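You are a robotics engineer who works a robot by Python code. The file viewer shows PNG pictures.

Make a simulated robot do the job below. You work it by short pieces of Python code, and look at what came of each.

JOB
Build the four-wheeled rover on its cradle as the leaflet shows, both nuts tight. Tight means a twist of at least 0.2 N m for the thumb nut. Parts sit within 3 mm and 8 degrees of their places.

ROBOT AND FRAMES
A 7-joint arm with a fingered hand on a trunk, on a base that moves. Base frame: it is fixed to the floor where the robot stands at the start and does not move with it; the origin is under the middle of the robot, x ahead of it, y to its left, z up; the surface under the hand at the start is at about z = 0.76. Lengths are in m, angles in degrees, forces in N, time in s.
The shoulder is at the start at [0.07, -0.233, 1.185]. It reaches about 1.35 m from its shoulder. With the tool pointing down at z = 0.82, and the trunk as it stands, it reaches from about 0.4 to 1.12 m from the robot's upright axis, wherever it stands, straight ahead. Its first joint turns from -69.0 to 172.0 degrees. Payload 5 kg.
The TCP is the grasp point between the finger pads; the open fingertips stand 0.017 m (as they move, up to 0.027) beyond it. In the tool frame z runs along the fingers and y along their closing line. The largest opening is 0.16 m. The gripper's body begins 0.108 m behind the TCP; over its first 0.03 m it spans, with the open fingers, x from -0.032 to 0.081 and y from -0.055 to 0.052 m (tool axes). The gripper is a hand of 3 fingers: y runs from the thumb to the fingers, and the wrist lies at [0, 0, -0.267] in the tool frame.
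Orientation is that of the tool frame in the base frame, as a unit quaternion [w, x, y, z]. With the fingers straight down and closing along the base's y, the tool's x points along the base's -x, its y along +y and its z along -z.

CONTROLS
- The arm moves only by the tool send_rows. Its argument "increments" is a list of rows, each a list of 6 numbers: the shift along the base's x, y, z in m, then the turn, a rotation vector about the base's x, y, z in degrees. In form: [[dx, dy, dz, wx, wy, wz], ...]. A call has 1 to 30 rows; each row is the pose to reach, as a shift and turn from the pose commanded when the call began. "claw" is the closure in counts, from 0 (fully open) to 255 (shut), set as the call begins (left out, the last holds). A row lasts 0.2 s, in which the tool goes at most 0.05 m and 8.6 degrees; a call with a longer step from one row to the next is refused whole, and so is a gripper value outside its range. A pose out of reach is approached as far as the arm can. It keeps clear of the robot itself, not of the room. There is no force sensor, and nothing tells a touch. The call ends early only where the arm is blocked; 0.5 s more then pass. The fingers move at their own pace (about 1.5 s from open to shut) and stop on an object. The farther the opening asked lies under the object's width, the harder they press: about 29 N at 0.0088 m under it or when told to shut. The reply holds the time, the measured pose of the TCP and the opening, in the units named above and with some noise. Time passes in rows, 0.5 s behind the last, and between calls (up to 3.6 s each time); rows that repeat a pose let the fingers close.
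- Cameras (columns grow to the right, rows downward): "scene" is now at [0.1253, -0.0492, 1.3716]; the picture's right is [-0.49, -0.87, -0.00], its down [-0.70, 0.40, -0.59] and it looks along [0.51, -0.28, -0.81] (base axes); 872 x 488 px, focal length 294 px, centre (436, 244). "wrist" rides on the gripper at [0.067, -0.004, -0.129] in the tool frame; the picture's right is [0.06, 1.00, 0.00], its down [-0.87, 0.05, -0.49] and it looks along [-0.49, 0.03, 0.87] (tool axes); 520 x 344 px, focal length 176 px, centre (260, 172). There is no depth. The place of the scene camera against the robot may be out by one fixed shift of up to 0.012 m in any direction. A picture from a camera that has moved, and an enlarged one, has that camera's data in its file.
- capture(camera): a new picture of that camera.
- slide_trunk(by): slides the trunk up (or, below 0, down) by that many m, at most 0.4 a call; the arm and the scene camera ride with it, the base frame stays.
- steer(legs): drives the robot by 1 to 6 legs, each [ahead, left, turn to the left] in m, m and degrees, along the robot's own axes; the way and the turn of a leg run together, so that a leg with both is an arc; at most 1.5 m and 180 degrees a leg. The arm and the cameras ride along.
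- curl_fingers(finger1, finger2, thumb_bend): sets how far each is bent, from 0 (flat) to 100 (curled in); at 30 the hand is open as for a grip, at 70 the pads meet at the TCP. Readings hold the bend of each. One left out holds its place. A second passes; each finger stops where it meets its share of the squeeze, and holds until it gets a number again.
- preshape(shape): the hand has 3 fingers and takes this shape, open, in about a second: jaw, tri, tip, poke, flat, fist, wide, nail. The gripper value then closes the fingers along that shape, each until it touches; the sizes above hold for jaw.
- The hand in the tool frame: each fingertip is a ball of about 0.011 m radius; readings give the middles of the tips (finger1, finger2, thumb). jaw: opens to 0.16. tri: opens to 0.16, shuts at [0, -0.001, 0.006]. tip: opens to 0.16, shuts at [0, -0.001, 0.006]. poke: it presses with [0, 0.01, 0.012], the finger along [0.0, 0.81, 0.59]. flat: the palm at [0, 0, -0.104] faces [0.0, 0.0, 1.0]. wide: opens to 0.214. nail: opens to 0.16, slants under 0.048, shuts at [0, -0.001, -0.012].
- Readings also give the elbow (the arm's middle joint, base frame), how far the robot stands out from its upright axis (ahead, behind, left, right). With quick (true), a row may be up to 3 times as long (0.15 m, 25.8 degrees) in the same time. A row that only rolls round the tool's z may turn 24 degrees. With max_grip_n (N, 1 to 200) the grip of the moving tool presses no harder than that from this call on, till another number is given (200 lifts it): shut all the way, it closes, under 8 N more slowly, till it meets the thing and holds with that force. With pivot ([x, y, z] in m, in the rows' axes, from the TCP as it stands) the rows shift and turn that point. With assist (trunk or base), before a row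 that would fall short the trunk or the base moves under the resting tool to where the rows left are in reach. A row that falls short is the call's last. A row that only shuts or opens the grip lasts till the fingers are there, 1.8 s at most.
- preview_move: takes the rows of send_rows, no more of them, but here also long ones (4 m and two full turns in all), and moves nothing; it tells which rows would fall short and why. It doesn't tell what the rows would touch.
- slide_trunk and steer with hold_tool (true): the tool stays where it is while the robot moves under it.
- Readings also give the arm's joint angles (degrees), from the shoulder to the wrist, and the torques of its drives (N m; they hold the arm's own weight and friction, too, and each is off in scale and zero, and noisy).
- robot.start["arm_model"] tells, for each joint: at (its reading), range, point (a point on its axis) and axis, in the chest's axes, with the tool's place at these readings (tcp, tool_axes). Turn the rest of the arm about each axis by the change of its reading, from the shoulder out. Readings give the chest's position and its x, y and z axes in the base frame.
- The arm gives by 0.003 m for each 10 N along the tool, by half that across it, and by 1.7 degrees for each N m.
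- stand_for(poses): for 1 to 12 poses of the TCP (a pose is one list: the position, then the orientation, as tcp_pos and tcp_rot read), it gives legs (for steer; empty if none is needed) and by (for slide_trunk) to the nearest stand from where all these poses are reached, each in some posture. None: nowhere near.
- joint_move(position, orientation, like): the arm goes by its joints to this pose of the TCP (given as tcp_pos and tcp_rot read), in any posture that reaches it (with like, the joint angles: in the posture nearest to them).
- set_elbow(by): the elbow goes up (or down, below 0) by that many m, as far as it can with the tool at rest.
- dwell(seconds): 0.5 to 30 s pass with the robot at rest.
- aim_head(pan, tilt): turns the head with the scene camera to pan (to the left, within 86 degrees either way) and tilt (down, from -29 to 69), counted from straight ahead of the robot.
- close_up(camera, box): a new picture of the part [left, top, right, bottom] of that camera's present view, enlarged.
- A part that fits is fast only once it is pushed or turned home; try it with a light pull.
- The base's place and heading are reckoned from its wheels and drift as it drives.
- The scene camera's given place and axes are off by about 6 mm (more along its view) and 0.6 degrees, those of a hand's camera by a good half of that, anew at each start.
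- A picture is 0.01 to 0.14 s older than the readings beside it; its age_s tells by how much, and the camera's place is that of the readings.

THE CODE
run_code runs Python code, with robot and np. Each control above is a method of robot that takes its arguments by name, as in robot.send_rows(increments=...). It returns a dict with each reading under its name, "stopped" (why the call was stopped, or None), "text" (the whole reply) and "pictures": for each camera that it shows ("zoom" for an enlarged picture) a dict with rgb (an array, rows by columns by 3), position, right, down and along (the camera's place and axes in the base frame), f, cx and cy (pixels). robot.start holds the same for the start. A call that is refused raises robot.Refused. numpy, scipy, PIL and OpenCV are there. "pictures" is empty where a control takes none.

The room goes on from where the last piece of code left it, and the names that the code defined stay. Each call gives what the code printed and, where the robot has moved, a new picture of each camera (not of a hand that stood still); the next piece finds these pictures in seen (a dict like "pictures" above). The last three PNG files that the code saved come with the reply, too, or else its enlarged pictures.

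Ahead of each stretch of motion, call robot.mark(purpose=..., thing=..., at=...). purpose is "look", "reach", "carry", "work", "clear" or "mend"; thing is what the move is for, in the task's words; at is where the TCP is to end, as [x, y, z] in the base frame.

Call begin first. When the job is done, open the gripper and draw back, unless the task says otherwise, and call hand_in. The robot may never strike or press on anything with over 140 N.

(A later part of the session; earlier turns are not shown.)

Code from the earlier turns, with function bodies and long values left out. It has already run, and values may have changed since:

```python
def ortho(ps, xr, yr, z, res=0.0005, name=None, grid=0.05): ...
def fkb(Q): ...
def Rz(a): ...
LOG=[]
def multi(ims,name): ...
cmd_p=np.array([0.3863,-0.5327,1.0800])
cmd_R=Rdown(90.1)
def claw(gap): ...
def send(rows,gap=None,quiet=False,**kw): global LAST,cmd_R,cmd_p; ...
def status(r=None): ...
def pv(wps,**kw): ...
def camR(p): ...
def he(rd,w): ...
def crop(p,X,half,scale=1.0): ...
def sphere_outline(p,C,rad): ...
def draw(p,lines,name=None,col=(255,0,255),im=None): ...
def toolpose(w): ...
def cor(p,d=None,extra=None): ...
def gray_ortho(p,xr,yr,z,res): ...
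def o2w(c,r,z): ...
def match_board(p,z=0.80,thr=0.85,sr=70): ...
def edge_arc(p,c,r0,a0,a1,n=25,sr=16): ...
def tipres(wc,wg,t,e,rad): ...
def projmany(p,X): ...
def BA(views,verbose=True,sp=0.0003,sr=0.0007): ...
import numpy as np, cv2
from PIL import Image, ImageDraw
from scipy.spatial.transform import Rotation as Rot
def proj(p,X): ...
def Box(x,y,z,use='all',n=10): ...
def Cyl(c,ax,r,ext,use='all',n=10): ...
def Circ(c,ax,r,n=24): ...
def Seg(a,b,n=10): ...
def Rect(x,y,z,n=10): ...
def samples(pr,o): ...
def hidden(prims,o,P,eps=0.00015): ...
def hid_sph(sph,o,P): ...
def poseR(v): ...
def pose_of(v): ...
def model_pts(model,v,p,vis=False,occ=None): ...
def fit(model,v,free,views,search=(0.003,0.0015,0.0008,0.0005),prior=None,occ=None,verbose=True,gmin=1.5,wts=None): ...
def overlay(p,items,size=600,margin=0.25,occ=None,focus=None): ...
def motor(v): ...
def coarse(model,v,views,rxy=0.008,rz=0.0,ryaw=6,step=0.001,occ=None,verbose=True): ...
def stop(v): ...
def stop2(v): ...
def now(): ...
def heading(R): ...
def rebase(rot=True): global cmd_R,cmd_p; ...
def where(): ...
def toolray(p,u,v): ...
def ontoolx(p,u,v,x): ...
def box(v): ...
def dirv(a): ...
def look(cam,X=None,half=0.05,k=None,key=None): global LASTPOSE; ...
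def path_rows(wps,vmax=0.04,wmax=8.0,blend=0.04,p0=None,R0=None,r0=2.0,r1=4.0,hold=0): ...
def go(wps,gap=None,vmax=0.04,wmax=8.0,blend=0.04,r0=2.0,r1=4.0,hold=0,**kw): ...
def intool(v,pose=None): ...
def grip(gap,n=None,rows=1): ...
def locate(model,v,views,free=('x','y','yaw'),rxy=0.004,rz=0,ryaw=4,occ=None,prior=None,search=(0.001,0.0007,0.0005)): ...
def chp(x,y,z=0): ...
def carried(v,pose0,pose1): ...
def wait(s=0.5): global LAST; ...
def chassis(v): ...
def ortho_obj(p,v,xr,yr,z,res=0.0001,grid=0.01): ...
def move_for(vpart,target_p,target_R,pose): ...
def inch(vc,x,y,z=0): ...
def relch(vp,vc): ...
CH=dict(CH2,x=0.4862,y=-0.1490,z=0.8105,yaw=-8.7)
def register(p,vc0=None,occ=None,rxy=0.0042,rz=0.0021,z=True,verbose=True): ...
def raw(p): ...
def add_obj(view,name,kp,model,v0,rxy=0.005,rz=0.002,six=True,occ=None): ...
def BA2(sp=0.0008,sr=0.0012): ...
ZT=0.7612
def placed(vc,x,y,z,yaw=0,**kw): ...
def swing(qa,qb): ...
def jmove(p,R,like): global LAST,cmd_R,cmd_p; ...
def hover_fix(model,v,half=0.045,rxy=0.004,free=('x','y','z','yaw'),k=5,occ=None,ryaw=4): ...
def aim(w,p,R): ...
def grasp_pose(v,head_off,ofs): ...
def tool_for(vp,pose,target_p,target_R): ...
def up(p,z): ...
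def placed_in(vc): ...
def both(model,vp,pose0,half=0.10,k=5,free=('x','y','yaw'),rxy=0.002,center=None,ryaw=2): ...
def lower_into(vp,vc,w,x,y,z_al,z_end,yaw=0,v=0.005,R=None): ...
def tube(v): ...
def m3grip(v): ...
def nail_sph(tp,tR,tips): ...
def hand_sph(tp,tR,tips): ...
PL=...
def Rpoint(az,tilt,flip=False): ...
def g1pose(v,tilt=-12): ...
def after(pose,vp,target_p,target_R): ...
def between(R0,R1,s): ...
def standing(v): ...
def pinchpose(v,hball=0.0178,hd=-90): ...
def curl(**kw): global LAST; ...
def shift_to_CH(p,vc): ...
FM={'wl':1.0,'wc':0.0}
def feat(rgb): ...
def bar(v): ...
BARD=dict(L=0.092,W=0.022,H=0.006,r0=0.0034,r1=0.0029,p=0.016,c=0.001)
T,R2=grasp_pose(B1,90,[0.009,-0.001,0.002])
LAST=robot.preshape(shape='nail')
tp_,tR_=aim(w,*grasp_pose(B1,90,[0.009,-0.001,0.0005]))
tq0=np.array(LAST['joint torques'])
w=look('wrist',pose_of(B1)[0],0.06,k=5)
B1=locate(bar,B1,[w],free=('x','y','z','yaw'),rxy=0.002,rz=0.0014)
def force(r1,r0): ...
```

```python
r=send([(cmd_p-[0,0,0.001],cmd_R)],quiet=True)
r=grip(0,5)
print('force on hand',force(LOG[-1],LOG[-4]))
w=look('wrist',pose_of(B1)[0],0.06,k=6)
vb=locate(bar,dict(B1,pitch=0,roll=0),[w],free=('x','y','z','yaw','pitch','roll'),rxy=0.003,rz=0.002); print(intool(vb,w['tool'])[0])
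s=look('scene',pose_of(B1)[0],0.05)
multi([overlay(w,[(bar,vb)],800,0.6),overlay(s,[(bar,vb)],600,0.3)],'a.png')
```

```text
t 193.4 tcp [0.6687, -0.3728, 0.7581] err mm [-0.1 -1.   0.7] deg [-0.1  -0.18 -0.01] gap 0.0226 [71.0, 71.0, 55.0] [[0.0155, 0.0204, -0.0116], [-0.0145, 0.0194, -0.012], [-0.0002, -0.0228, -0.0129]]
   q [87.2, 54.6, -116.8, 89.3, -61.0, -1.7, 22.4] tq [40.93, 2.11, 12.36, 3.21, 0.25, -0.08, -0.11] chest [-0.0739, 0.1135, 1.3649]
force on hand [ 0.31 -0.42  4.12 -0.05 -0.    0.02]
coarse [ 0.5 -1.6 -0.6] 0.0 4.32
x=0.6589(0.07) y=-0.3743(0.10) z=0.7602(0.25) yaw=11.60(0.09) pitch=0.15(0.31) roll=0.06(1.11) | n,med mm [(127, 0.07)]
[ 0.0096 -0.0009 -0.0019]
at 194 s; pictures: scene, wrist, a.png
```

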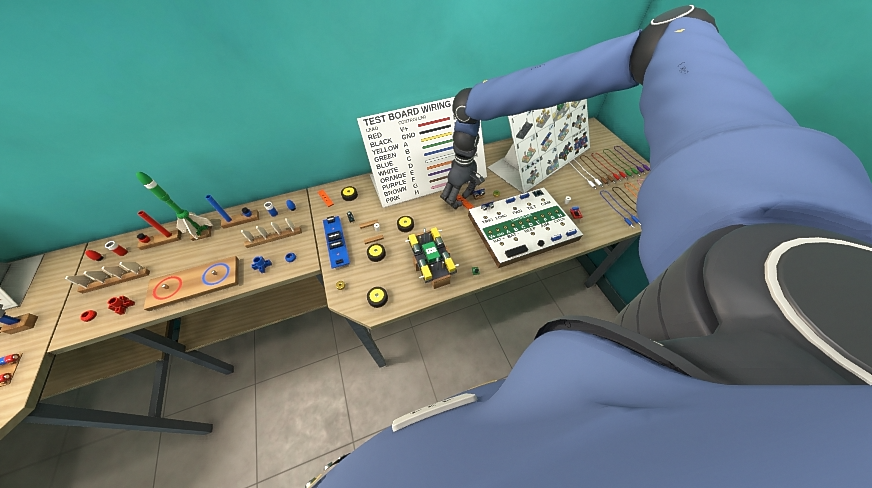

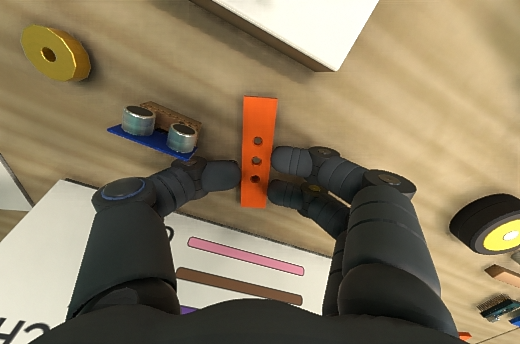

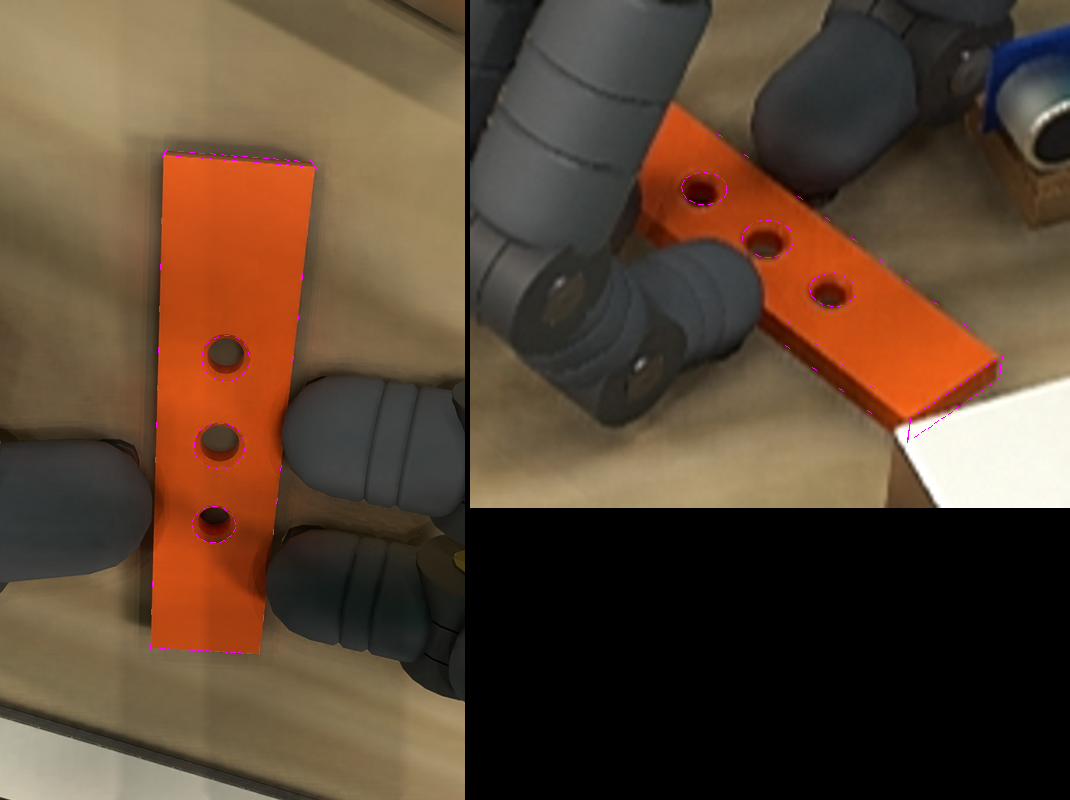

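```python
print(cmd_p, heading(cmd_R))
print(vb)
print(FM, CH, BARD)
```

```text
[ 0.6688 -0.3718  0.7574] 102.3005606414048
{'L': 0.092, 'W': 0.022, 'H': 0.006, 'r0': 0.0034, 'r1': 0.0029, 'p': 0.016, 'c': 0.001, 'x': 0.6589260749878326, 'y': -0.3743000410760426, 'z': 0.7602020422072631, 'yaw': 11.602991269668, 'pitch': 0.1468572797956471, 'roll': 0.06249425956935574}
{'wl': 0.25, 'wc': 1.0} {'x': 0.4857, 'y': -0.1492, 'z': 0.8115, 'yaw': -9.45, 'X': 0.0795406, 'Y': 0.04629074308835146, 't': 0.002978403741157892, 'h': 0.0067624218454789995, 'xi': 0.015509073009239467, 'yi': 0.026574093960658587, 'bx': 0.029408697049656454, 'by': 0.018374742694562594, 'px': 0.054049663211141186, 'py': 0.015968, 'sr': 0.002932259960251562, 'pr': 0.002459740523554944, 'sh': 0.059145817432631115, 'ph': 0.024, 'c': 0.001267638268871891, 'e': 0.0014250388051572631, 'tr': 0.002030967515812113} {'L': 0.092, 'W': 0.022, 'H': 0.006, 'r0': 0.0034, 'r1': 0.0029, 'p': 0.016, 'c': 0.001}
at 194 s; pictures: none, as the robot has not moved
```

```python
w=look('wrist',pose_of(vb)[0],0.05,k=4)
Image.fromarray(w['rgb']).save('a.png')
print(w['rgb'].shape)
```

```text
(636, 684, 3)
at 194 s; pictures: a.png
```

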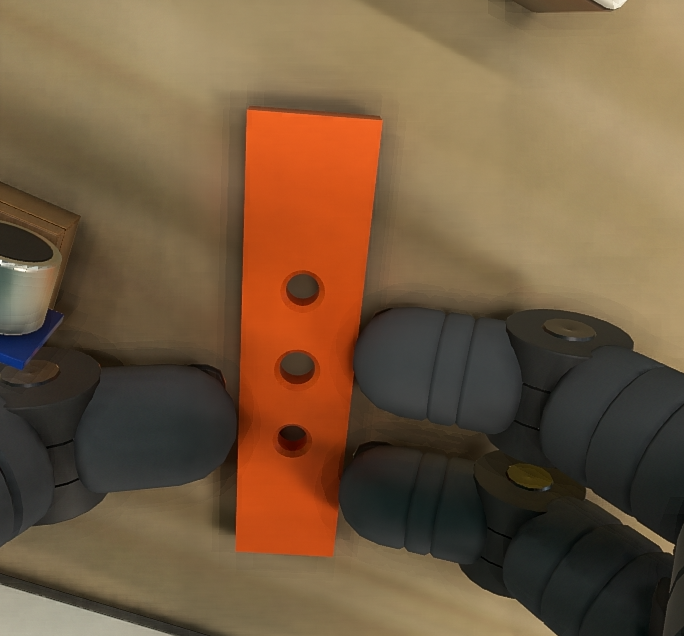

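```python
pose0=w['tool']
vb=locate(bar,vb,[w],free=('x','y','yaw'),rxy=0.002,ryaw=2)
print(vb, intool(vb,pose0)[0]*1000)
robot.mark(purpose='carry',thing='first bar',at=[float(x) for x in chp(-0.054,0,0.017)])
r=go([(up(cmd_p,0.765),cmd_R,0.005),(up(cmd_p,0.81),cmd_R,0.010)],blend=0.004,r0=1,r1=2)
w=look('wrist',cmd_p+[0.0,0,0.0],0.05,k=4)
vb1=locate(bar,carried(vb,pose0,w['tool']),[w],free=('x','y','z','yaw'),rxy=0.002,rz=0.002,ryaw=2)
print(intool(vb1,w['tool'])[0]*1000, vb1)
overlay(w,[(bar,vb1)]).save('a.png')
```

```text
coarse [0.1 0.1 0. ] 0.0 4.57
x=0.6590(0.04) y=-0.3743(0.05) yaw=11.60(0.09) | n,med mm [(127, 0.07)]
{'L': 0.092, 'W': 0.022, 'H': 0.006, 'r0': 0.0034, 'r1': 0.0029, 'p': 0.016, 'c': 0.001, 'x': 0.6589932563850343, 'y': -0.3742784399868004, 'z': np.float64(0.7602020422072631), 'yaw': 11.604461942055522, 'pitch': 0.1468572797956471, 'roll': 0.06249425956935574} [ 9.5182 -0.8969 -1.8891]
t 195.6 tcp [0.6695, -0.3719, 0.8108] err mm [ 0.7 -0.1  0.8] deg [-0.07 -0.41 -0.01] gap 0.0137 [72.0, 72.0, 56.0] [[0.0151, 0.0153, -0.0122], [-0.0152, 0.0171, -0.0114], [-0.0011, -0.0211, -0.0123]]
   q [91.9, 56.1, -116.7, 92.5, -64.9, -0.3, 23.8] tq [43.68, -0.59, 14.77, 2.81, -0.02, -0.24, -0.08] chest [-0.0737, 0.113, 1.3618]
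coarse [ 0.8 -2.  -2. ] 0.0 4.02
x=0.6606(0.06) y=-0.3764(0.07) z=0.8091(0.24) yaw=11.65(0.11) | n,med mm [(106, 0.09)]
[ 9.5533 -3.0917  0.0141] {'L': 0.092, 'W': 0.022, 'H': 0.006, 'r0': 0.0034, 'r1': 0.0029, 'p': 0.016, 'c': 0.001, 'x': 0.6606210006583393, 'y': -0.37639671839454164, 'z': 0.8090712324734504, 'yaw': 11.646033896733021, 'pitch': np.float64(0.1796822423524436), 'roll': np.float64(0.14403972793706038)}
at 196 s; pictures: scene, wrist, a.png
```

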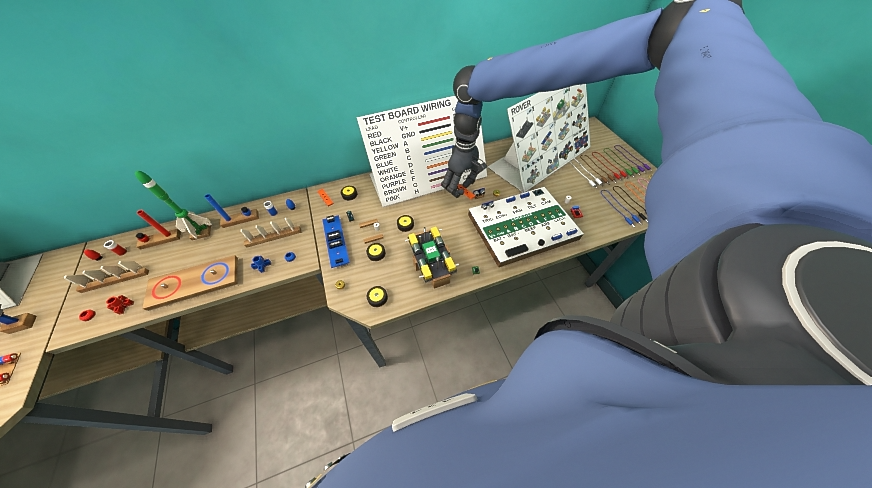

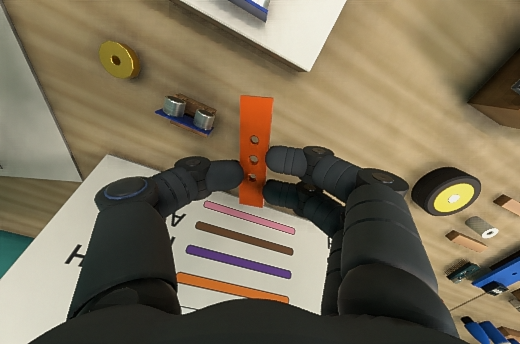

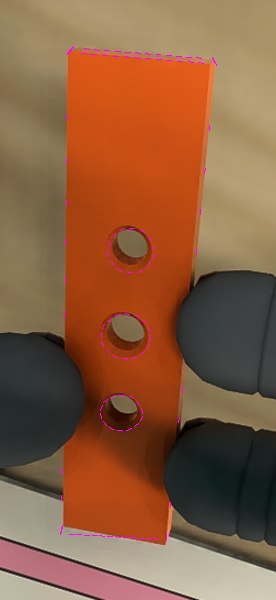

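```python
w=look('wrist',cmd_p+[0.0,0,0.0],0.05,k=6)
best=[]
for ro in (-25,-15,-8,0,8,15,25):
    v=dict(vb1,roll=ro)
    v=coarse(bar,v,[w],rxy=0.002,rz=0.003,ryaw=2,step=0.0007)
    v=fit(bar,v,['x','y','z','yaw','pitch','roll'],[w],search=(0.001,0.0007,0.0005))
    best.append(v)
    print(ro,intool(v,w['tool'])[0]*1000)
Image.fromarray(w['rgb']).save('b.png')
```

```text
coarse [ 0.8 -2.  -3. ] -2.0 3.19
x=0.6624(0.07) y=-0.3777(0.17) z=0.8035(0.38) yaw=10.48(0.20) pitch=-5.43(0.49) roll=-21.28(1.90) | n,med mm [(84, 0.06)]
-25 [ 8.0805 -4.707   5.5622]
coarse [ 0.8 -1.3 -1.6] 0.0 3.53
x=0.6618(0.09) y=-0.3767(0.07) z=0.8070(0.26) yaw=12.10(0.09) pitch=-1.30(0.55) roll=-4.64(1.00) | n,med mm [(113, 0.08)]
-15 [ 8.4879 -3.6748  2.0644]
coarse [ 0.8 -0.6 -1.6] 0.0 4.1
x=0.6618(0.09) y=-0.3767(0.07) z=0.8070(0.26) yaw=12.12(0.09) pitch=-1.54(0.55) roll=-4.78(0.99) | n,med mm [(113, 0.08)]
-8 [ 8.4736 -3.6834  2.1132]
coarse [ 0.1  0.1 -0.2] 0.0 4.27
x=0.6605(0.09) y=-0.3758(0.10) z=0.8091(0.28) yaw=11.65(0.08) pitch=0.50(0.33) roll=8.85(1.22) | n,med mm [(132, 0.09)]
0 [ 9.5784 -2.4691  0.0335]
coarse [ 0.1  0.8 -0.2] 0.0 4.58
x=0.6612(0.09) y=-0.3756(0.09) z=0.8080(0.27) yaw=11.75(0.09) pitch=0.33(0.32) roll=10.03(1.06) | n,med mm [(119, 0.1)]
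8 [ 8.817  -2.4362  1.1095]
coarse [ 0.1  0.8 -0.2] 0.0 4.32
x=0.6606(0.09) y=-0.3757(0.09) z=0.8086(0.31) yaw=11.96(0.09) pitch=-0.11(0.35) roll=11.43(0.95) | n,med mm [(133, 0.07)]
15 [ 9.4438 -2.4044  0.5208]
coarse [ 0.1  1.5 -2.3] 2.0 3.69
x=0.6616(0.10) y=-0.3756(0.10) z=0.8054(0.34) yaw=12.18(0.12) pitch=-3.26(0.39) roll=13.96(1.29) | n,med mm [(121, 0.15)]
25 [ 8.4501 -2.5331  3.6904]
at 196 s; pictures: b.png
```

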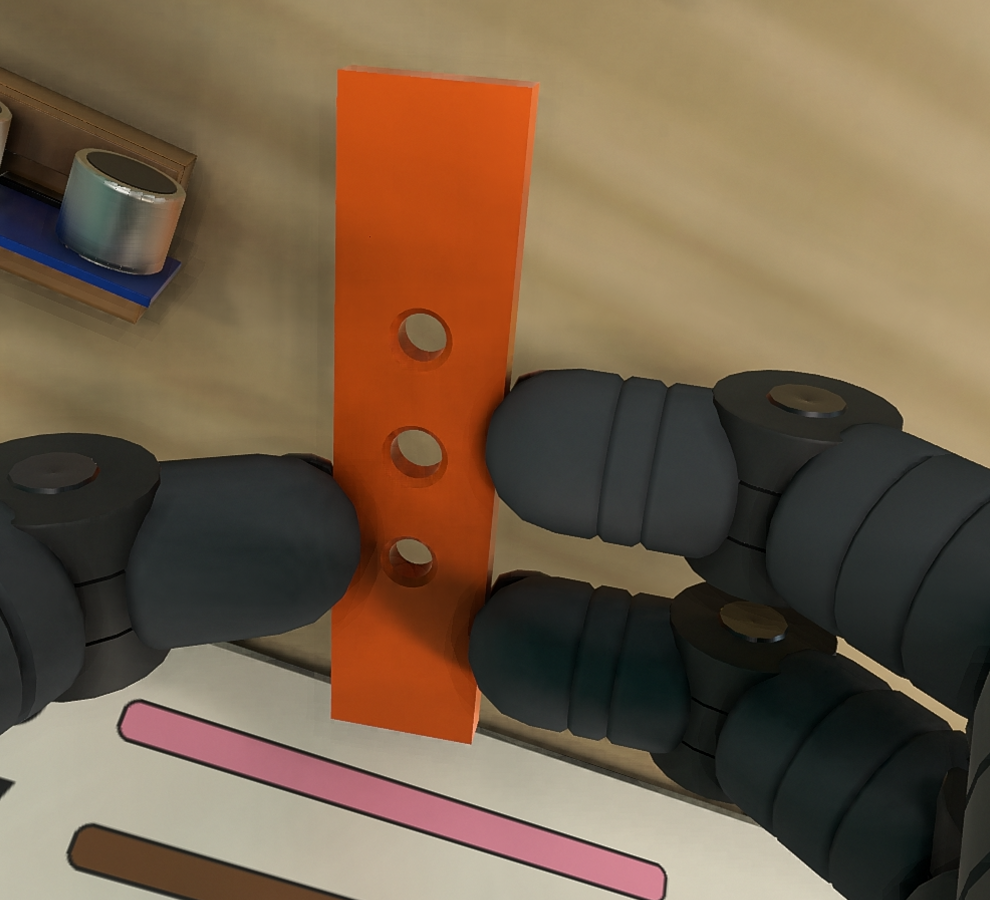

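```python
def bar2(v):
    H=v['H']; c=v['c']
    o=[Box((-v['L']/2,v['L']/2),(-v['W']/2,v['W']/2),(0,H),n=16)]
    for x,r in ((0,v['r0']),(v['p'],v['r1']),(-v['p'],v['r1'])):
        o+=[Circ((x,0,H),2,r+c,16)]
    return o
ims=[]
for wl,wc in ((0.25,1),(1,1)):
    FM.update(wl=wl,wc=wc)
    for k in list(w.keys()):
        if k not in ('rgb','position','right','down','along','f','cx','cy','cam','sph','tool','cor','given'): print('cache',k); del w[k]
    v=fit(bar2,best[5],['x','y','z','yaw','pitch','roll'],[w],search=(0.0007,0.0005,0.0003))
    print(intool(v,w['tool'])[0]*1000)
    ims.append(overlay(w,[(bar2,v)],size=900))
multi(ims,'a.png')
```

```text
x=0.6606(0.07) y=-0.3756(0.06) z=0.8083(0.23) yaw=12.00(0.07) pitch=-0.37(0.24) roll=11.46(0.72) | n,med mm [(152, 0.03)]
[ 9.4196 -2.3369  0.7447]
x=0.6606(0.06) y=-0.3756(0.05) z=0.8085(0.21) yaw=12.06(0.06) pitch=-0.29(0.23) roll=11.59(0.65) | n,med mm [(160, 0.03)]
[ 9.4446 -2.2953  0.6082]
at 196 s; pictures: a.png
```

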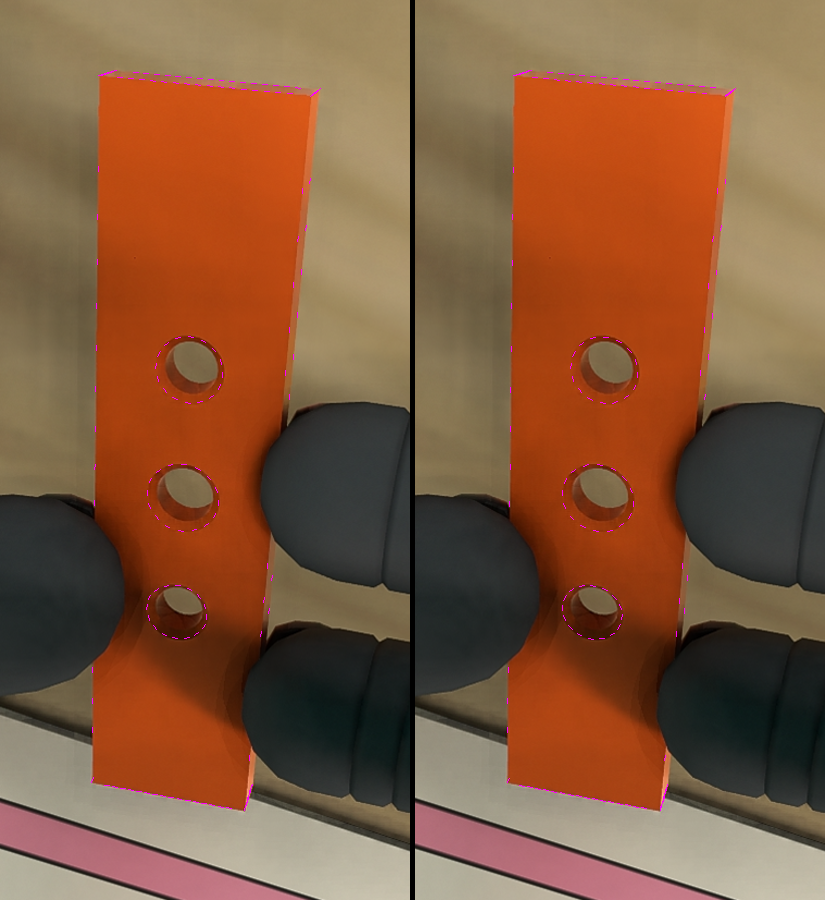

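```python
vb=v; pose0=w['tool']
tp,tR=move_for(vb,chp(-0.054,0,0.069),Rz(CH['yaw']+90),pose0)
print(tp,heading(tR))
mid=np.array([0.62,-0.325,0.875])
wps=[(mid,between(cmd_R,tR,0.25)),(up(tp*0.8+mid*0.2,tp[2]+0.012),between(cmd_R,tR,0.9)),(tp,tR)]
pv(wps,vmax=0.03,wmax=6,r0=3,r1=5)
r=go(wps,vmax=0.03,wmax=6,r0=3,r1=5,blend=0.03)
FM.update(wl=1,wc=0.5)
w,vb,vc=both(bar2,vb,pose0,half=0.09,free=('x','y','z','yaw','pitch','roll'),center=chp(-0.03,0,0.03))
overlay(w,[(bar2,vb),(chassis,vc)],size=1000,occ=PL).save('a.png')
```

```text
[ 0.4311 -0.1311  0.8815] 170.79053677281962
17 every row is in reach
t 199.1 tcp [0.4306, -0.1315, 0.8818] err mm [-0.5 -0.4  0.3] deg [ 0.17  0.27 -0.19] gap 0.013 [72.0, 72.0, 56.0] [[0.0142, 0.0174, -0.0113], [-0.0152, 0.0168, -0.0106], [-0.0005, -0.0206, -0.0129]]
   q [97.0, 48.2, -120.4, 139.9, -71.8, -27.0, 7.8] tq [36.27, -1.4, 10.57, 6.53, 0.11, -0.58, -0.23] chest [-0.0733, 0.1137, 1.3588]
coarse [-0.6  0.1  0. ] 0.0 4.43
x=0.4316(0.08) y=-0.1396(0.06) z=0.8808(0.20) yaw=80.44(0.06) pitch=0.32(0.24) roll=-5.21(0.79) | n,med mm [(172, 0.05)]
coarse [ 1.4  1.4 -1.4] 0 3.91
x=0.4867(0.08) y=-0.1482(0.06) z=0.8107(0.14) yaw=-9.16(0.06) | n,med mm [(163, 0.09)]
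part in chassis [-55.79  -0.32  70.13] [89.6   0.32 -5.21] in tool [ 9.48 -1.97  0.59]
at 199 s; pictures: scene, wrist, a.png
```

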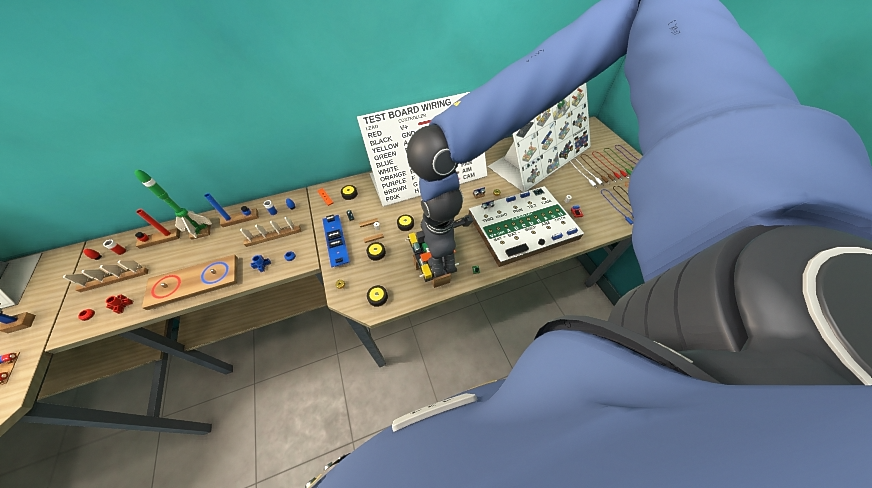

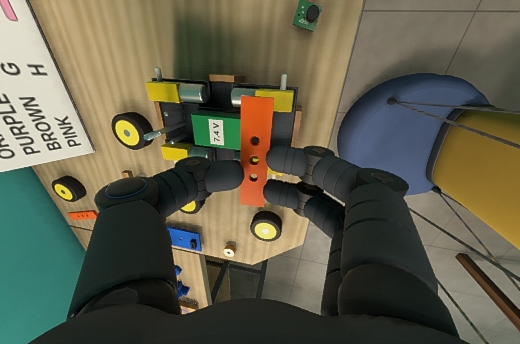

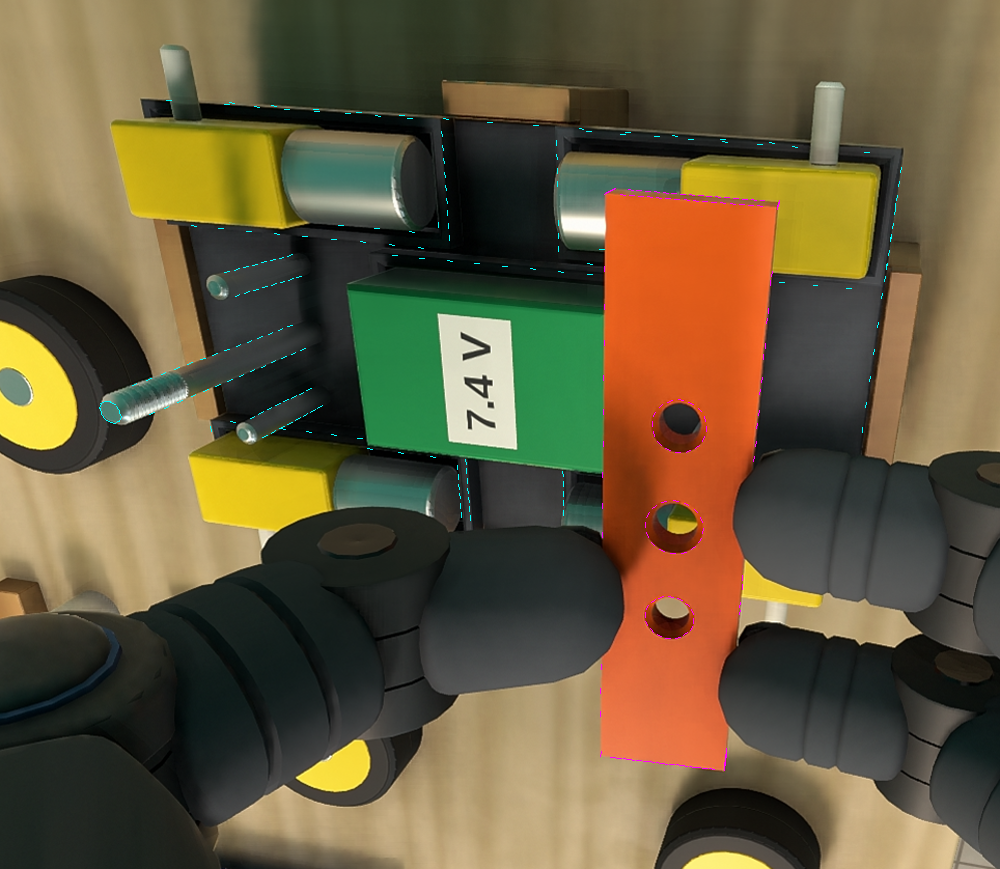

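```python
Rt=Rz(vc['yaw']+90)@Rot.from_euler('x',-1,degrees=True).as_matrix()
tp,tR=move_for(vb,inch(vc,-0.054,0,0.0645),Rt,w['tool'])
print(tp-cmd_p)
r0_=LAST; pose0=w['tool']
r=go([(tp,tR,0.004),(tp+[0,0,-0.012],tR,0.004),(tp+[0,0,-0.036],tR,0.008),(tp+[0,0,-0.0645+0.0165],tR,0.005)],blend=0.001,wmax=3,r0=1,r1=2)
print(force(r,r0_))
w,vb,vc=both(bar2,vb,pose0,half=0.08,free=('x','y','z','yaw','pitch','roll'),center=chp(-0.02,0,0.01))
overlay(w,[(bar2,vb),(chassis,vc)],size=1000,occ=PL).save('a.png')
```

```text
[ 0.0018  0.     -0.0054]
t 201.7 tcp [0.4328, -0.1317, 0.8283] err mm [-0.1 -0.7  0.2] deg [-0.09 -0.12 -0.14] gap 0.0137 [72.0, 72.0, 56.0] [[0.0146, 0.0158, -0.0115], [-0.0153, 0.0161, -0.0126], [-0.0005, -0.0206, -0.0129]]
   q [92.0, 48.3, -121.2, 134.5, -67.6, -27.1, 1.0] tq [35.94, -0.02, 10.11, 7.8, 0.1, -0.52, -0.16] chest [-0.074, 0.1144, 1.3594]
[ 1.77  0.32 -1.13 -0.11  0.3   0.04]
coarse [0.8 0.1 0. ] 0.0 4.21
x=0.4329(0.08) y=-0.1394(0.06) z=0.8271(0.21) yaw=81.01(0.07) pitch=-0.47(0.25) roll=-0.59(0.85) | n,med mm [(161, 0.05)]
coarse [ 0.7  1.4 -1.4] 0 3.89
x=0.4865(0.05) y=-0.1481(0.04) z=0.8097(0.09) yaw=-9.03(0.04) | n,med mm [(179, 0.08)]
part in chassis [-54.31   0.26  17.44] [90.05 -0.47 -0.59] in tool [ 9.48 -2.46  0.88]
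at 202 s; pictures: scene, wrist, a.png
```

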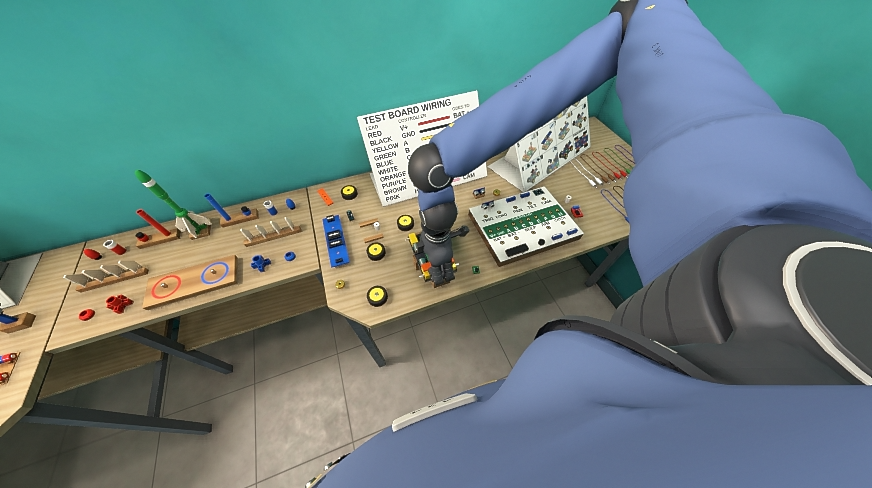

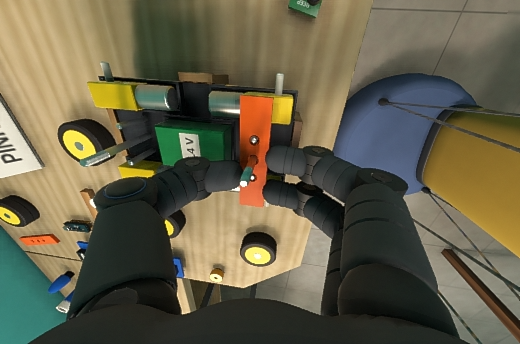

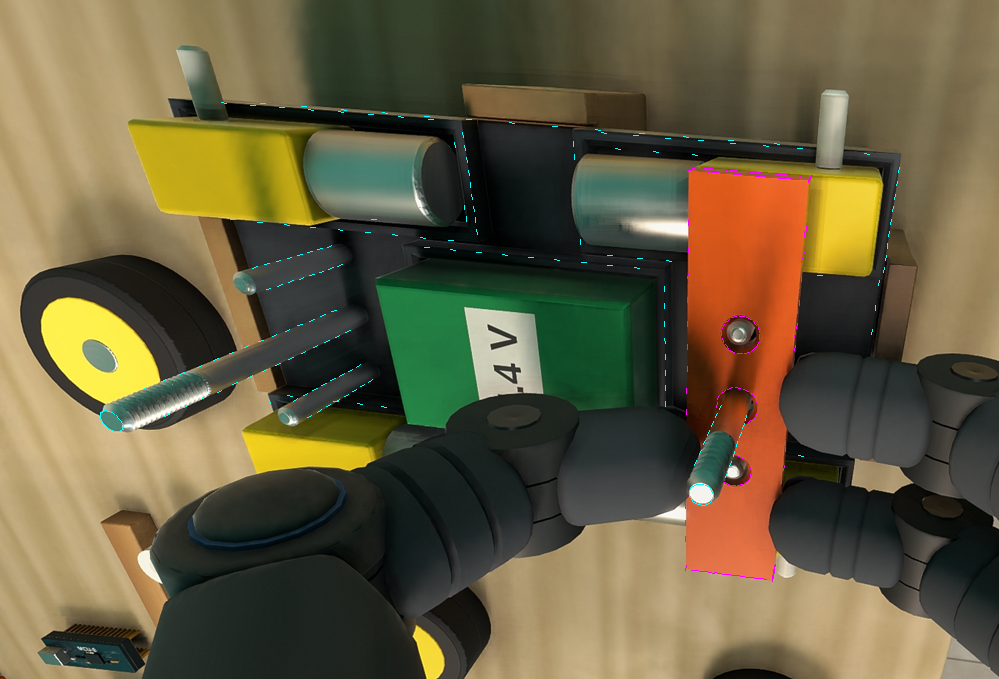

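```python
B1c=dict(vc)
s=look('scene',np.array([[0.93,0.06,0.765],[0.69,-0.05,0.77]]),0.07,k=6,key='s20')
FM.update(wl=0.25,wc=1)
v0=dict(BARD,x=0.93,y=0.06,z=ZT,yaw=5,pitch=0,roll=0)
vb2=coarse(bar,v0,[s],rxy=0.03,ryaw=14,step=0.002)
vb2=fit(bar,vb2,['x','y','yaw'],[s],search=(0.002,0.001,0.001))
multi([overlay(s,[(bar,vb2)],size=600,margin=0.8),ortho(s,(0.6,1.0),(-0.2,0.2),0.765,0.0005)],'a.png')
```

```text
coarse [-8. -2.  0.] 2.0 5.08
x=0.9220(0.14) y=0.0580(0.08) yaw=7.37(0.12) | n,med mm [(117, 0.15)]
at 202 s; pictures: a.png
```

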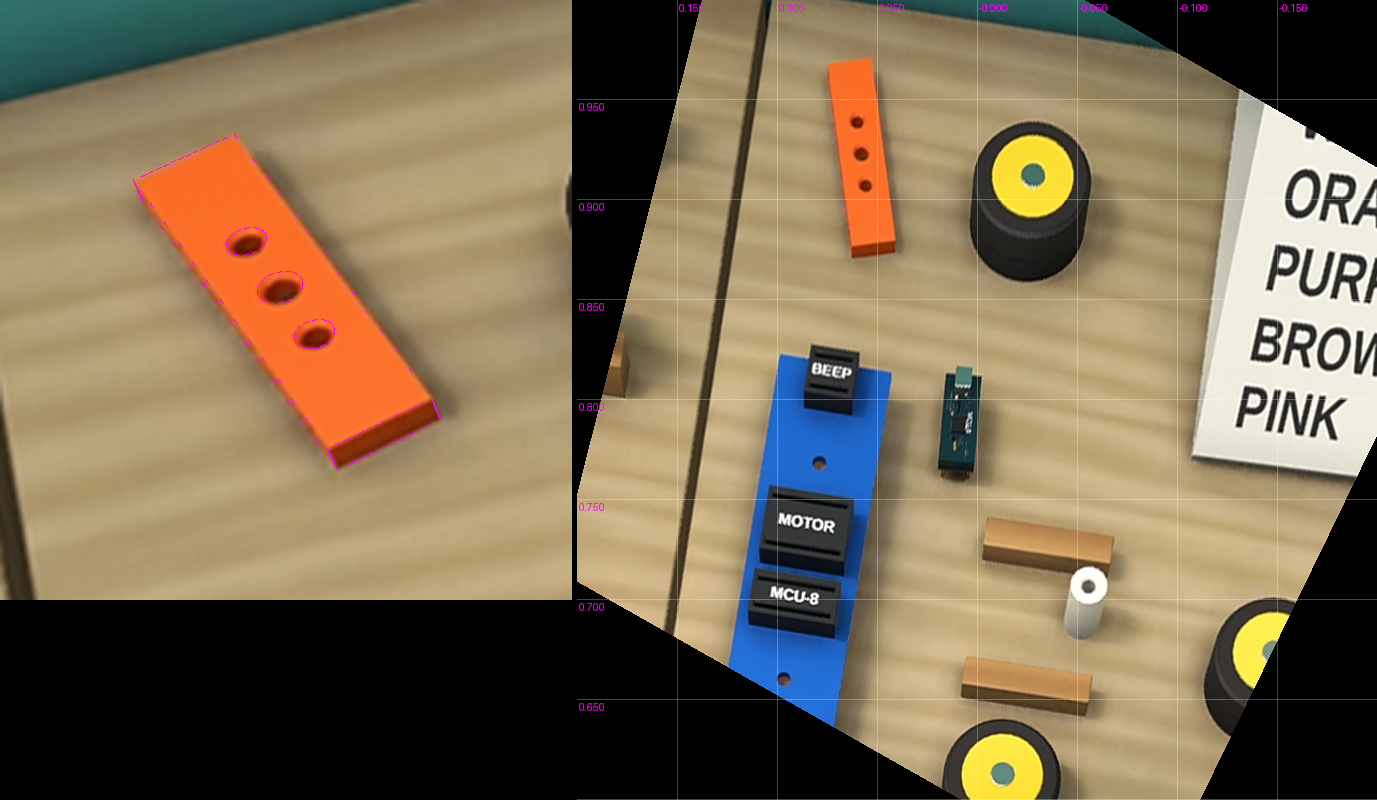

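```python
def wheel(v): return [Cyl((0,0,0),2,v['r'],(0.001,v['H']-0.001),n=12),Circ((0,0,v['H']),2,v['rh'],24),Circ((0,0,v['H']),2,v['rc'],12)]
FM.update(wl=1,wc=1)
W4=dict(x=0.888,y=-0.025,z=ZT,yaw=0,pitch=0,roll=0,r=0.029,H=0.025,rh=0.02,rc=0.0055)
W4=coarse(wheel,W4,[s],rxy=0.01,ryaw=0,step=0.001)
W4=fit(wheel,W4,['x','y','r','H','rh','rc'],[s],search=(0.003,0.002,0.001,0.001))
overlay(s,[(wheel,W4)],size=600).save('a.png')
for off in (0,0.005,0.01):
    p,R=grasp_pose(vb2,90,(off,0,0))
    tips=[[0.015,0.028,-0.012],[-0.015,0.028,-0.012],[0,-0.028,-0.012]]
    sp=nail_sph(p,R,tips)
    d=[]
    for c,rr in sp:
        h=max(0,np.hypot(c[0]-W4['x'],c[1]-W4['y'])-W4['r']); vv=max(0,c[2]-(ZT+W4['H']))
        d.append(np.hypot(h,vv)-rr)
    print(off,p,min(d))
```

```text
coarse [-0. -0.  0.] 0 4.95
x=0.8910(0.29) y=-0.0252(0.09) r=0.0287(0.10) H=0.0226(0.31) rh=0.0200(0.17) rc=0.0057(0.34) | n,med mm [(112, 0.16)]
0 [0.922  0.058  0.7612] 0.005211048617255659
0.005 [0.9269 0.0586 0.7612] 0.009176104611661209
0.01 [0.9319 0.0592 0.7612] 0.013350444271036224
at 202 s; pictures: a.png
```

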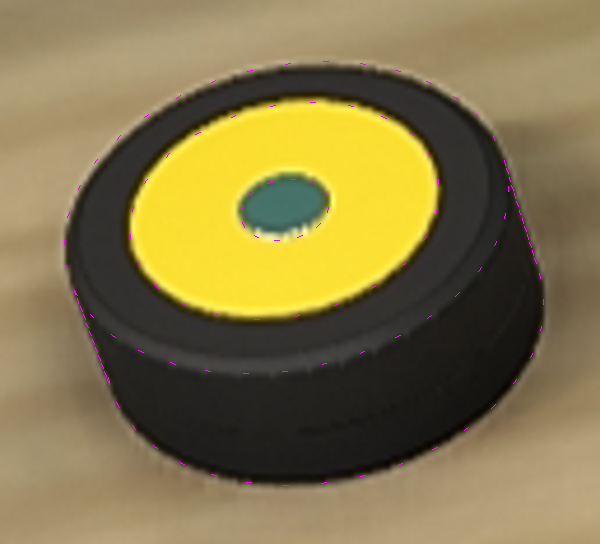

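```python
r=go([(cmd_p+[0,0,-0.0028],cmd_R)],vmax=0.004,quiet=True)
robot.mark(purpose='clear',thing='first bar',at=[float(x) for x in up(cmd_p,0.9)])
r=grip(0.034)
p,R=grasp_pose(vb2,90,(0.003,0,0))
robot.mark(purpose='reach',thing='second bar',at=[float(x) for x in p])
wps=[(up(cmd_p,0.905),cmd_R,0.025),(np.array([0.80,0.01,0.885]),between(cmd_R,R,0.9)),(up(p,0.84),R),(up(p,0.80),R,0.02)]
pv(wps)
r=go(wps,vmax=0.045,blend=0.025)
FM.update(wl=0.5,wc=1)
w,vb=hover_fix(bar2,vb2,0.05,rxy=0.006)
s=look('scene',chp(0,0,0.02),0.1,k=6)
multi([overlay(w,[(bar2,vb)],size=700,margin=0.6),Image.fromarray(s['rgb'])],'a.png')
```

```text
t 204.1 tcp [0.4332, -0.132, 0.8268] err mm [ 0.3 -1.   1.5] deg [ 0.08  0.03 -0.13] gap 0.0354 [66.0, 65.0, 52.0] [[0.0152, 0.0267, -0.0114], [-0.0147, 0.0295, -0.0131], [0.0001, -0.0291, -0.0129]]
   q [91.7, 48.6, -121.1, 134.2, -67.2, -26.8, 0.3] tq [34.83, -0.01, 9.18, 7.4, 0.12, -0.33, -0.22] chest [-0.0744, 0.1146, 1.3595]
22 every row is in reach
t 209.5 tcp [0.9249, 0.0587, 0.7994] err mm [-0.   0.4 -0.6] deg [-0.11 -0.12  0.31] gap 0.0336 [66.0, 66.0, 52.0] [[0.0152, 0.0267, -0.0114], [-0.0158, 0.0274, -0.0119], [0.0001, -0.0291, -0.0129]]
   q [85.1, 3.7, -116.3, 40.6, -68.2, 16.1, 33.4] tq [65.12, -0.21, 8.28, -1.81, 0.12, -0.34, -0.11] chest [-0.0704, 0.1175, 1.3669]
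coarse [ 3.  -1.  -1.4] 0.0 4.81
x=0.9243(0.06) y=0.0567(0.04) z=0.7599(0.18) yaw=7.63(0.07) | n,med mm [(170, 0.08)]
in tool mm [ 0.72 -1.84 39.54] tool-cmd [-0.14  0.31 -0.53]
at 210 s; pictures: scene, wrist, a.png
```

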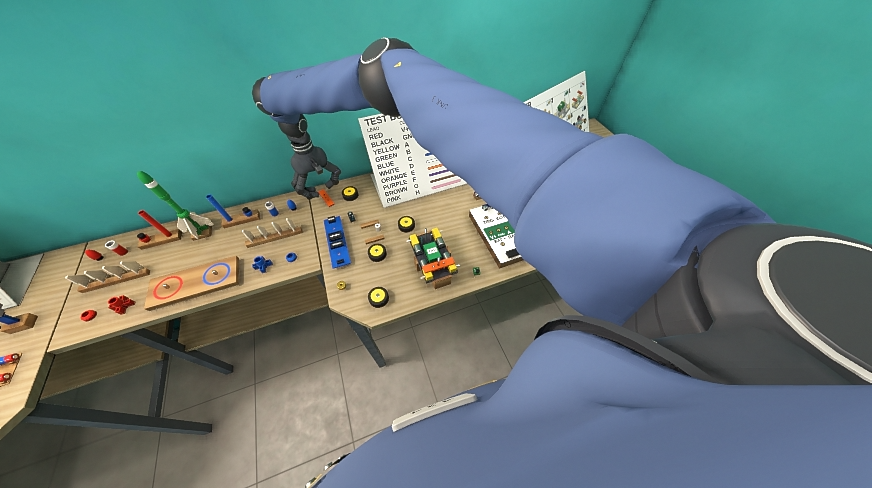

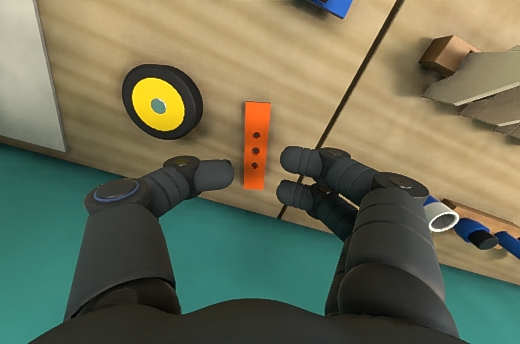

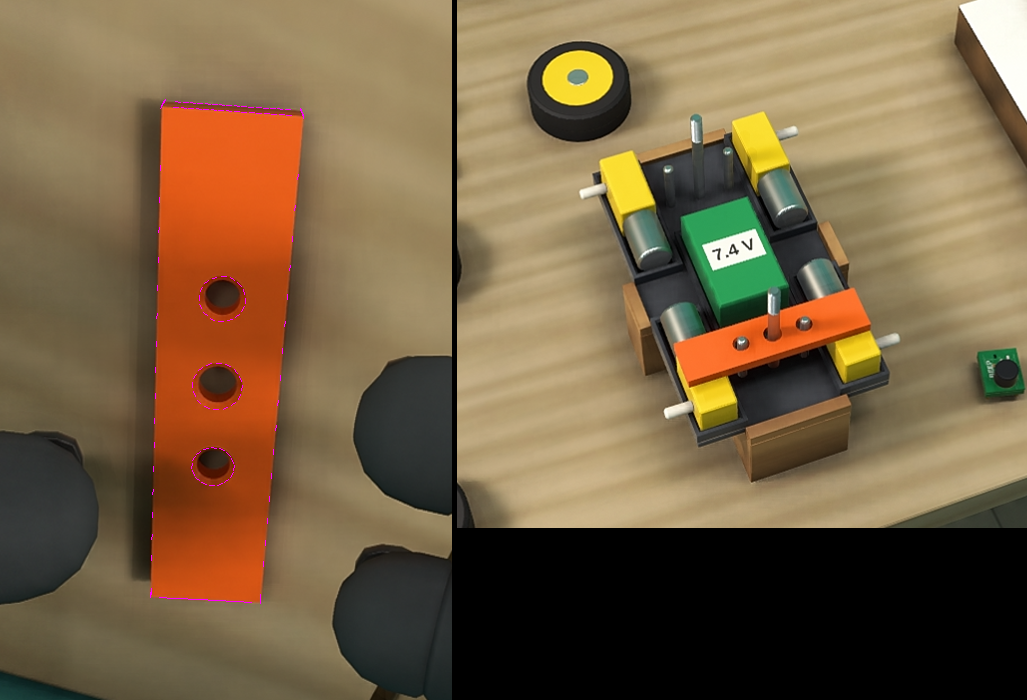

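```python
PL.append((bar,placed(CH,-0.054,0,0.0145,90,**BARD)))
p,R=grasp_pose(vb,90,(0.002,-0.0008,-0.001))
tp,tR=aim(w,p,R); r0_=LAST
r=go([(tp+[0,0,0.008],tR,0.015),(tp,tR,0.005)],blend=0.004,r0=1,r1=2)
print(force(r,r0_))
r=grip(0,5)
w=look('wrist',pose_of(vb)[0],0.05,k=4)
vb=locate(bar2,vb,[w],free=('x','y','z','yaw','roll'),rxy=0.002,ryaw=2)
print(intool(vb,w['tool'])[0]*1000)
overlay(w,[(bar2,vb)],size=700,margin=0.6).save('a.png')
```

```text
t 211.1 tcp [0.926, 0.058, 0.7591] err mm [-0.3  0.6 -0.4] deg [ 0.11  0.13 -0.22] gap 0.0336 [66.0, 66.0, 52.0] [[0.0152, 0.0267, -0.0114], [-0.0158, 0.0274, -0.0119], [0.0001, -0.0291, -0.0129]]
   q [82.0, 1.6, -117.4, 34.8, -66.6, 17.1, 31.6] tq [64.34, -1.3, 6.58, -2.04, 0.16, -0.3, -0.11] chest [-0.0704, 0.1176, 1.3669]
[-0.38  0.07  1.58 -0.   -0.08 -0.  ]
t 212.6 tcp [0.9252, 0.0576, 0.7593] err mm [-1.1  0.2 -0.2] deg [-0.01  0.13 -0.22] gap 0.0152 [72.0, 72.0, 56.0] [[0.0147, 0.0154, -0.0116], [-0.0155, 0.0174, -0.0128], [0.0004, -0.021, -0.013]]
   q [82.0, 1.6, -117.4, 34.8, -66.6, 17.1, 31.6] tq [63.35, -0.51, 6.54, -1.9, -0.04, -0.19, -0.15] chest [-0.0706, 0.1176, 1.3669]
coarse [ 0.8 -2.   0. ] 0.0 4.26
x=0.9247(0.06) y=0.0547(0.10) z=0.7603(0.15) yaw=8.37(0.08) roll=0.02(1.05) | n,med mm [(150, 0.08)]
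[ 1.8423 -2.2588 -0.1753]
at 213 s; pictures: scene, wrist, a.png
```

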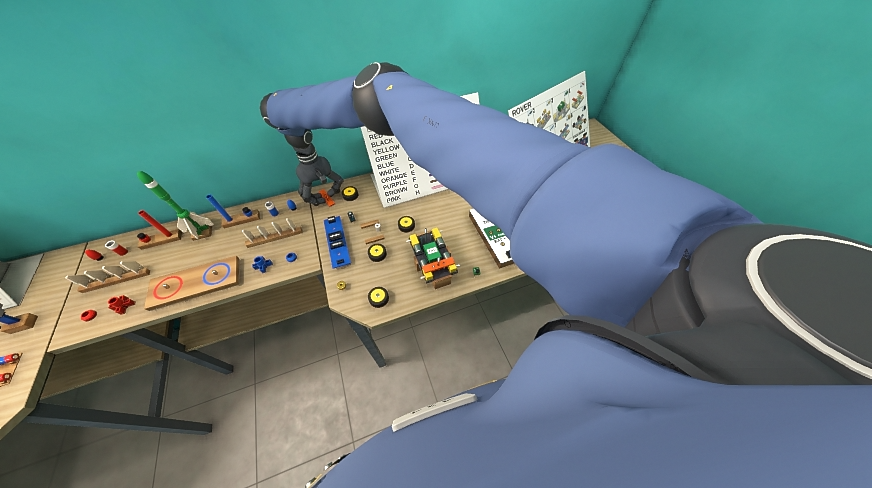

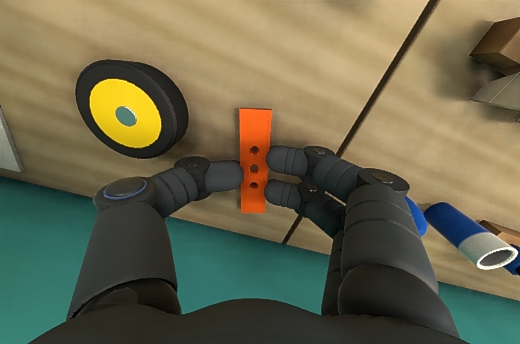

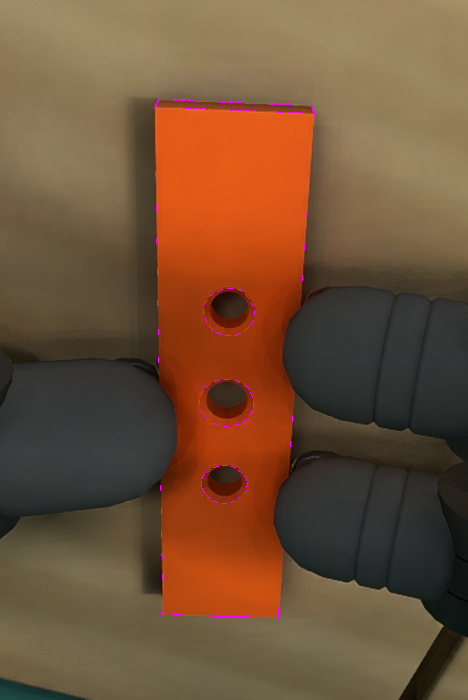

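```python
pose0=w['tool']
robot.mark(purpose='carry',thing='second bar',at=[float(x) for x in chp(0.054,0,0.017)])
tp,tR=move_for(vb,chp(0.054,0,0.071),Rz(CH['yaw']+90),pose0)
print(tp,heading(tR))
wps=[(up(cmd_p,0.768),cmd_R,0.005),(up(cmd_p,0.80),cmd_R,0.010),(np.array([0.87,0.05,0.865]),between(cmd_R,tR,0.1),0.025),(np.array([0.70,-0.02,0.895]),between(cmd_R,tR,0.55)),(up(tp+[0.03,0.025,0],tp[2]+0.01),between(cmd_R,tR,0.95)),(tp,tR)]
pv(wps,vmax=0.035,wmax=6,r0=1,r1=5)
r=go(wps,vmax=0.035,wmax=6,r0=1,r1=5,blend=0.025)
FM.update(wl=1,wc=0.5)
w,vb,vc=both(bar2,vb,pose0,half=0.09,free=('x','y','z','yaw','pitch','roll'),center=chp(0.02,0,0.03))
overlay(w,[(bar2,vb),(chassis,vc)],size=1000,occ=PL).save('a.png')
```

```text
[ 0.5372 -0.1556  0.8816] 169.50474819057013
23 every row is in reach
t 218.5 tcp [0.5376, -0.1545, 0.8801] err mm [ 0.4  1.1 -1.5] deg [-0.17  0.25 -0.05] gap 0.0135 [72.0, 72.0, 56.0] [[0.0147, 0.0154, -0.0116], [-0.015, 0.0159, -0.0121], [0.0004, -0.021, -0.013]]
   q [101.4, 47.3, -123.2, 120.6, -65.1, -5.6, -9.5] tq [42.24, -4.65, 13.43, 3.5, 0.03, -0.23, -0.19] chest [-0.0729, 0.1139, 1.3706]
coarse [ 0.8 -0.6  0. ] -2.0 3.65
x=0.5382(0.09) y=-0.1564(0.08) z=0.8787(0.21) yaw=79.57(0.08) pitch=-0.40(0.23) roll=0.45(0.97) | n,med mm [(155, 0.04)]
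coarse [ 1.4  0.  -0.7] 0 3.63
x=0.4869(0.06) y=-0.1491(0.07) z=0.8103(0.24) yaw=-9.35(0.06) | n,med mm [(97, 0.11)]
part in chassis [51.84  1.11 68.42] [88.92 -0.4   0.45] in tool [ 1.58 -2.52  1.68]
at 218 s; pictures: scene, wrist, a.png
```

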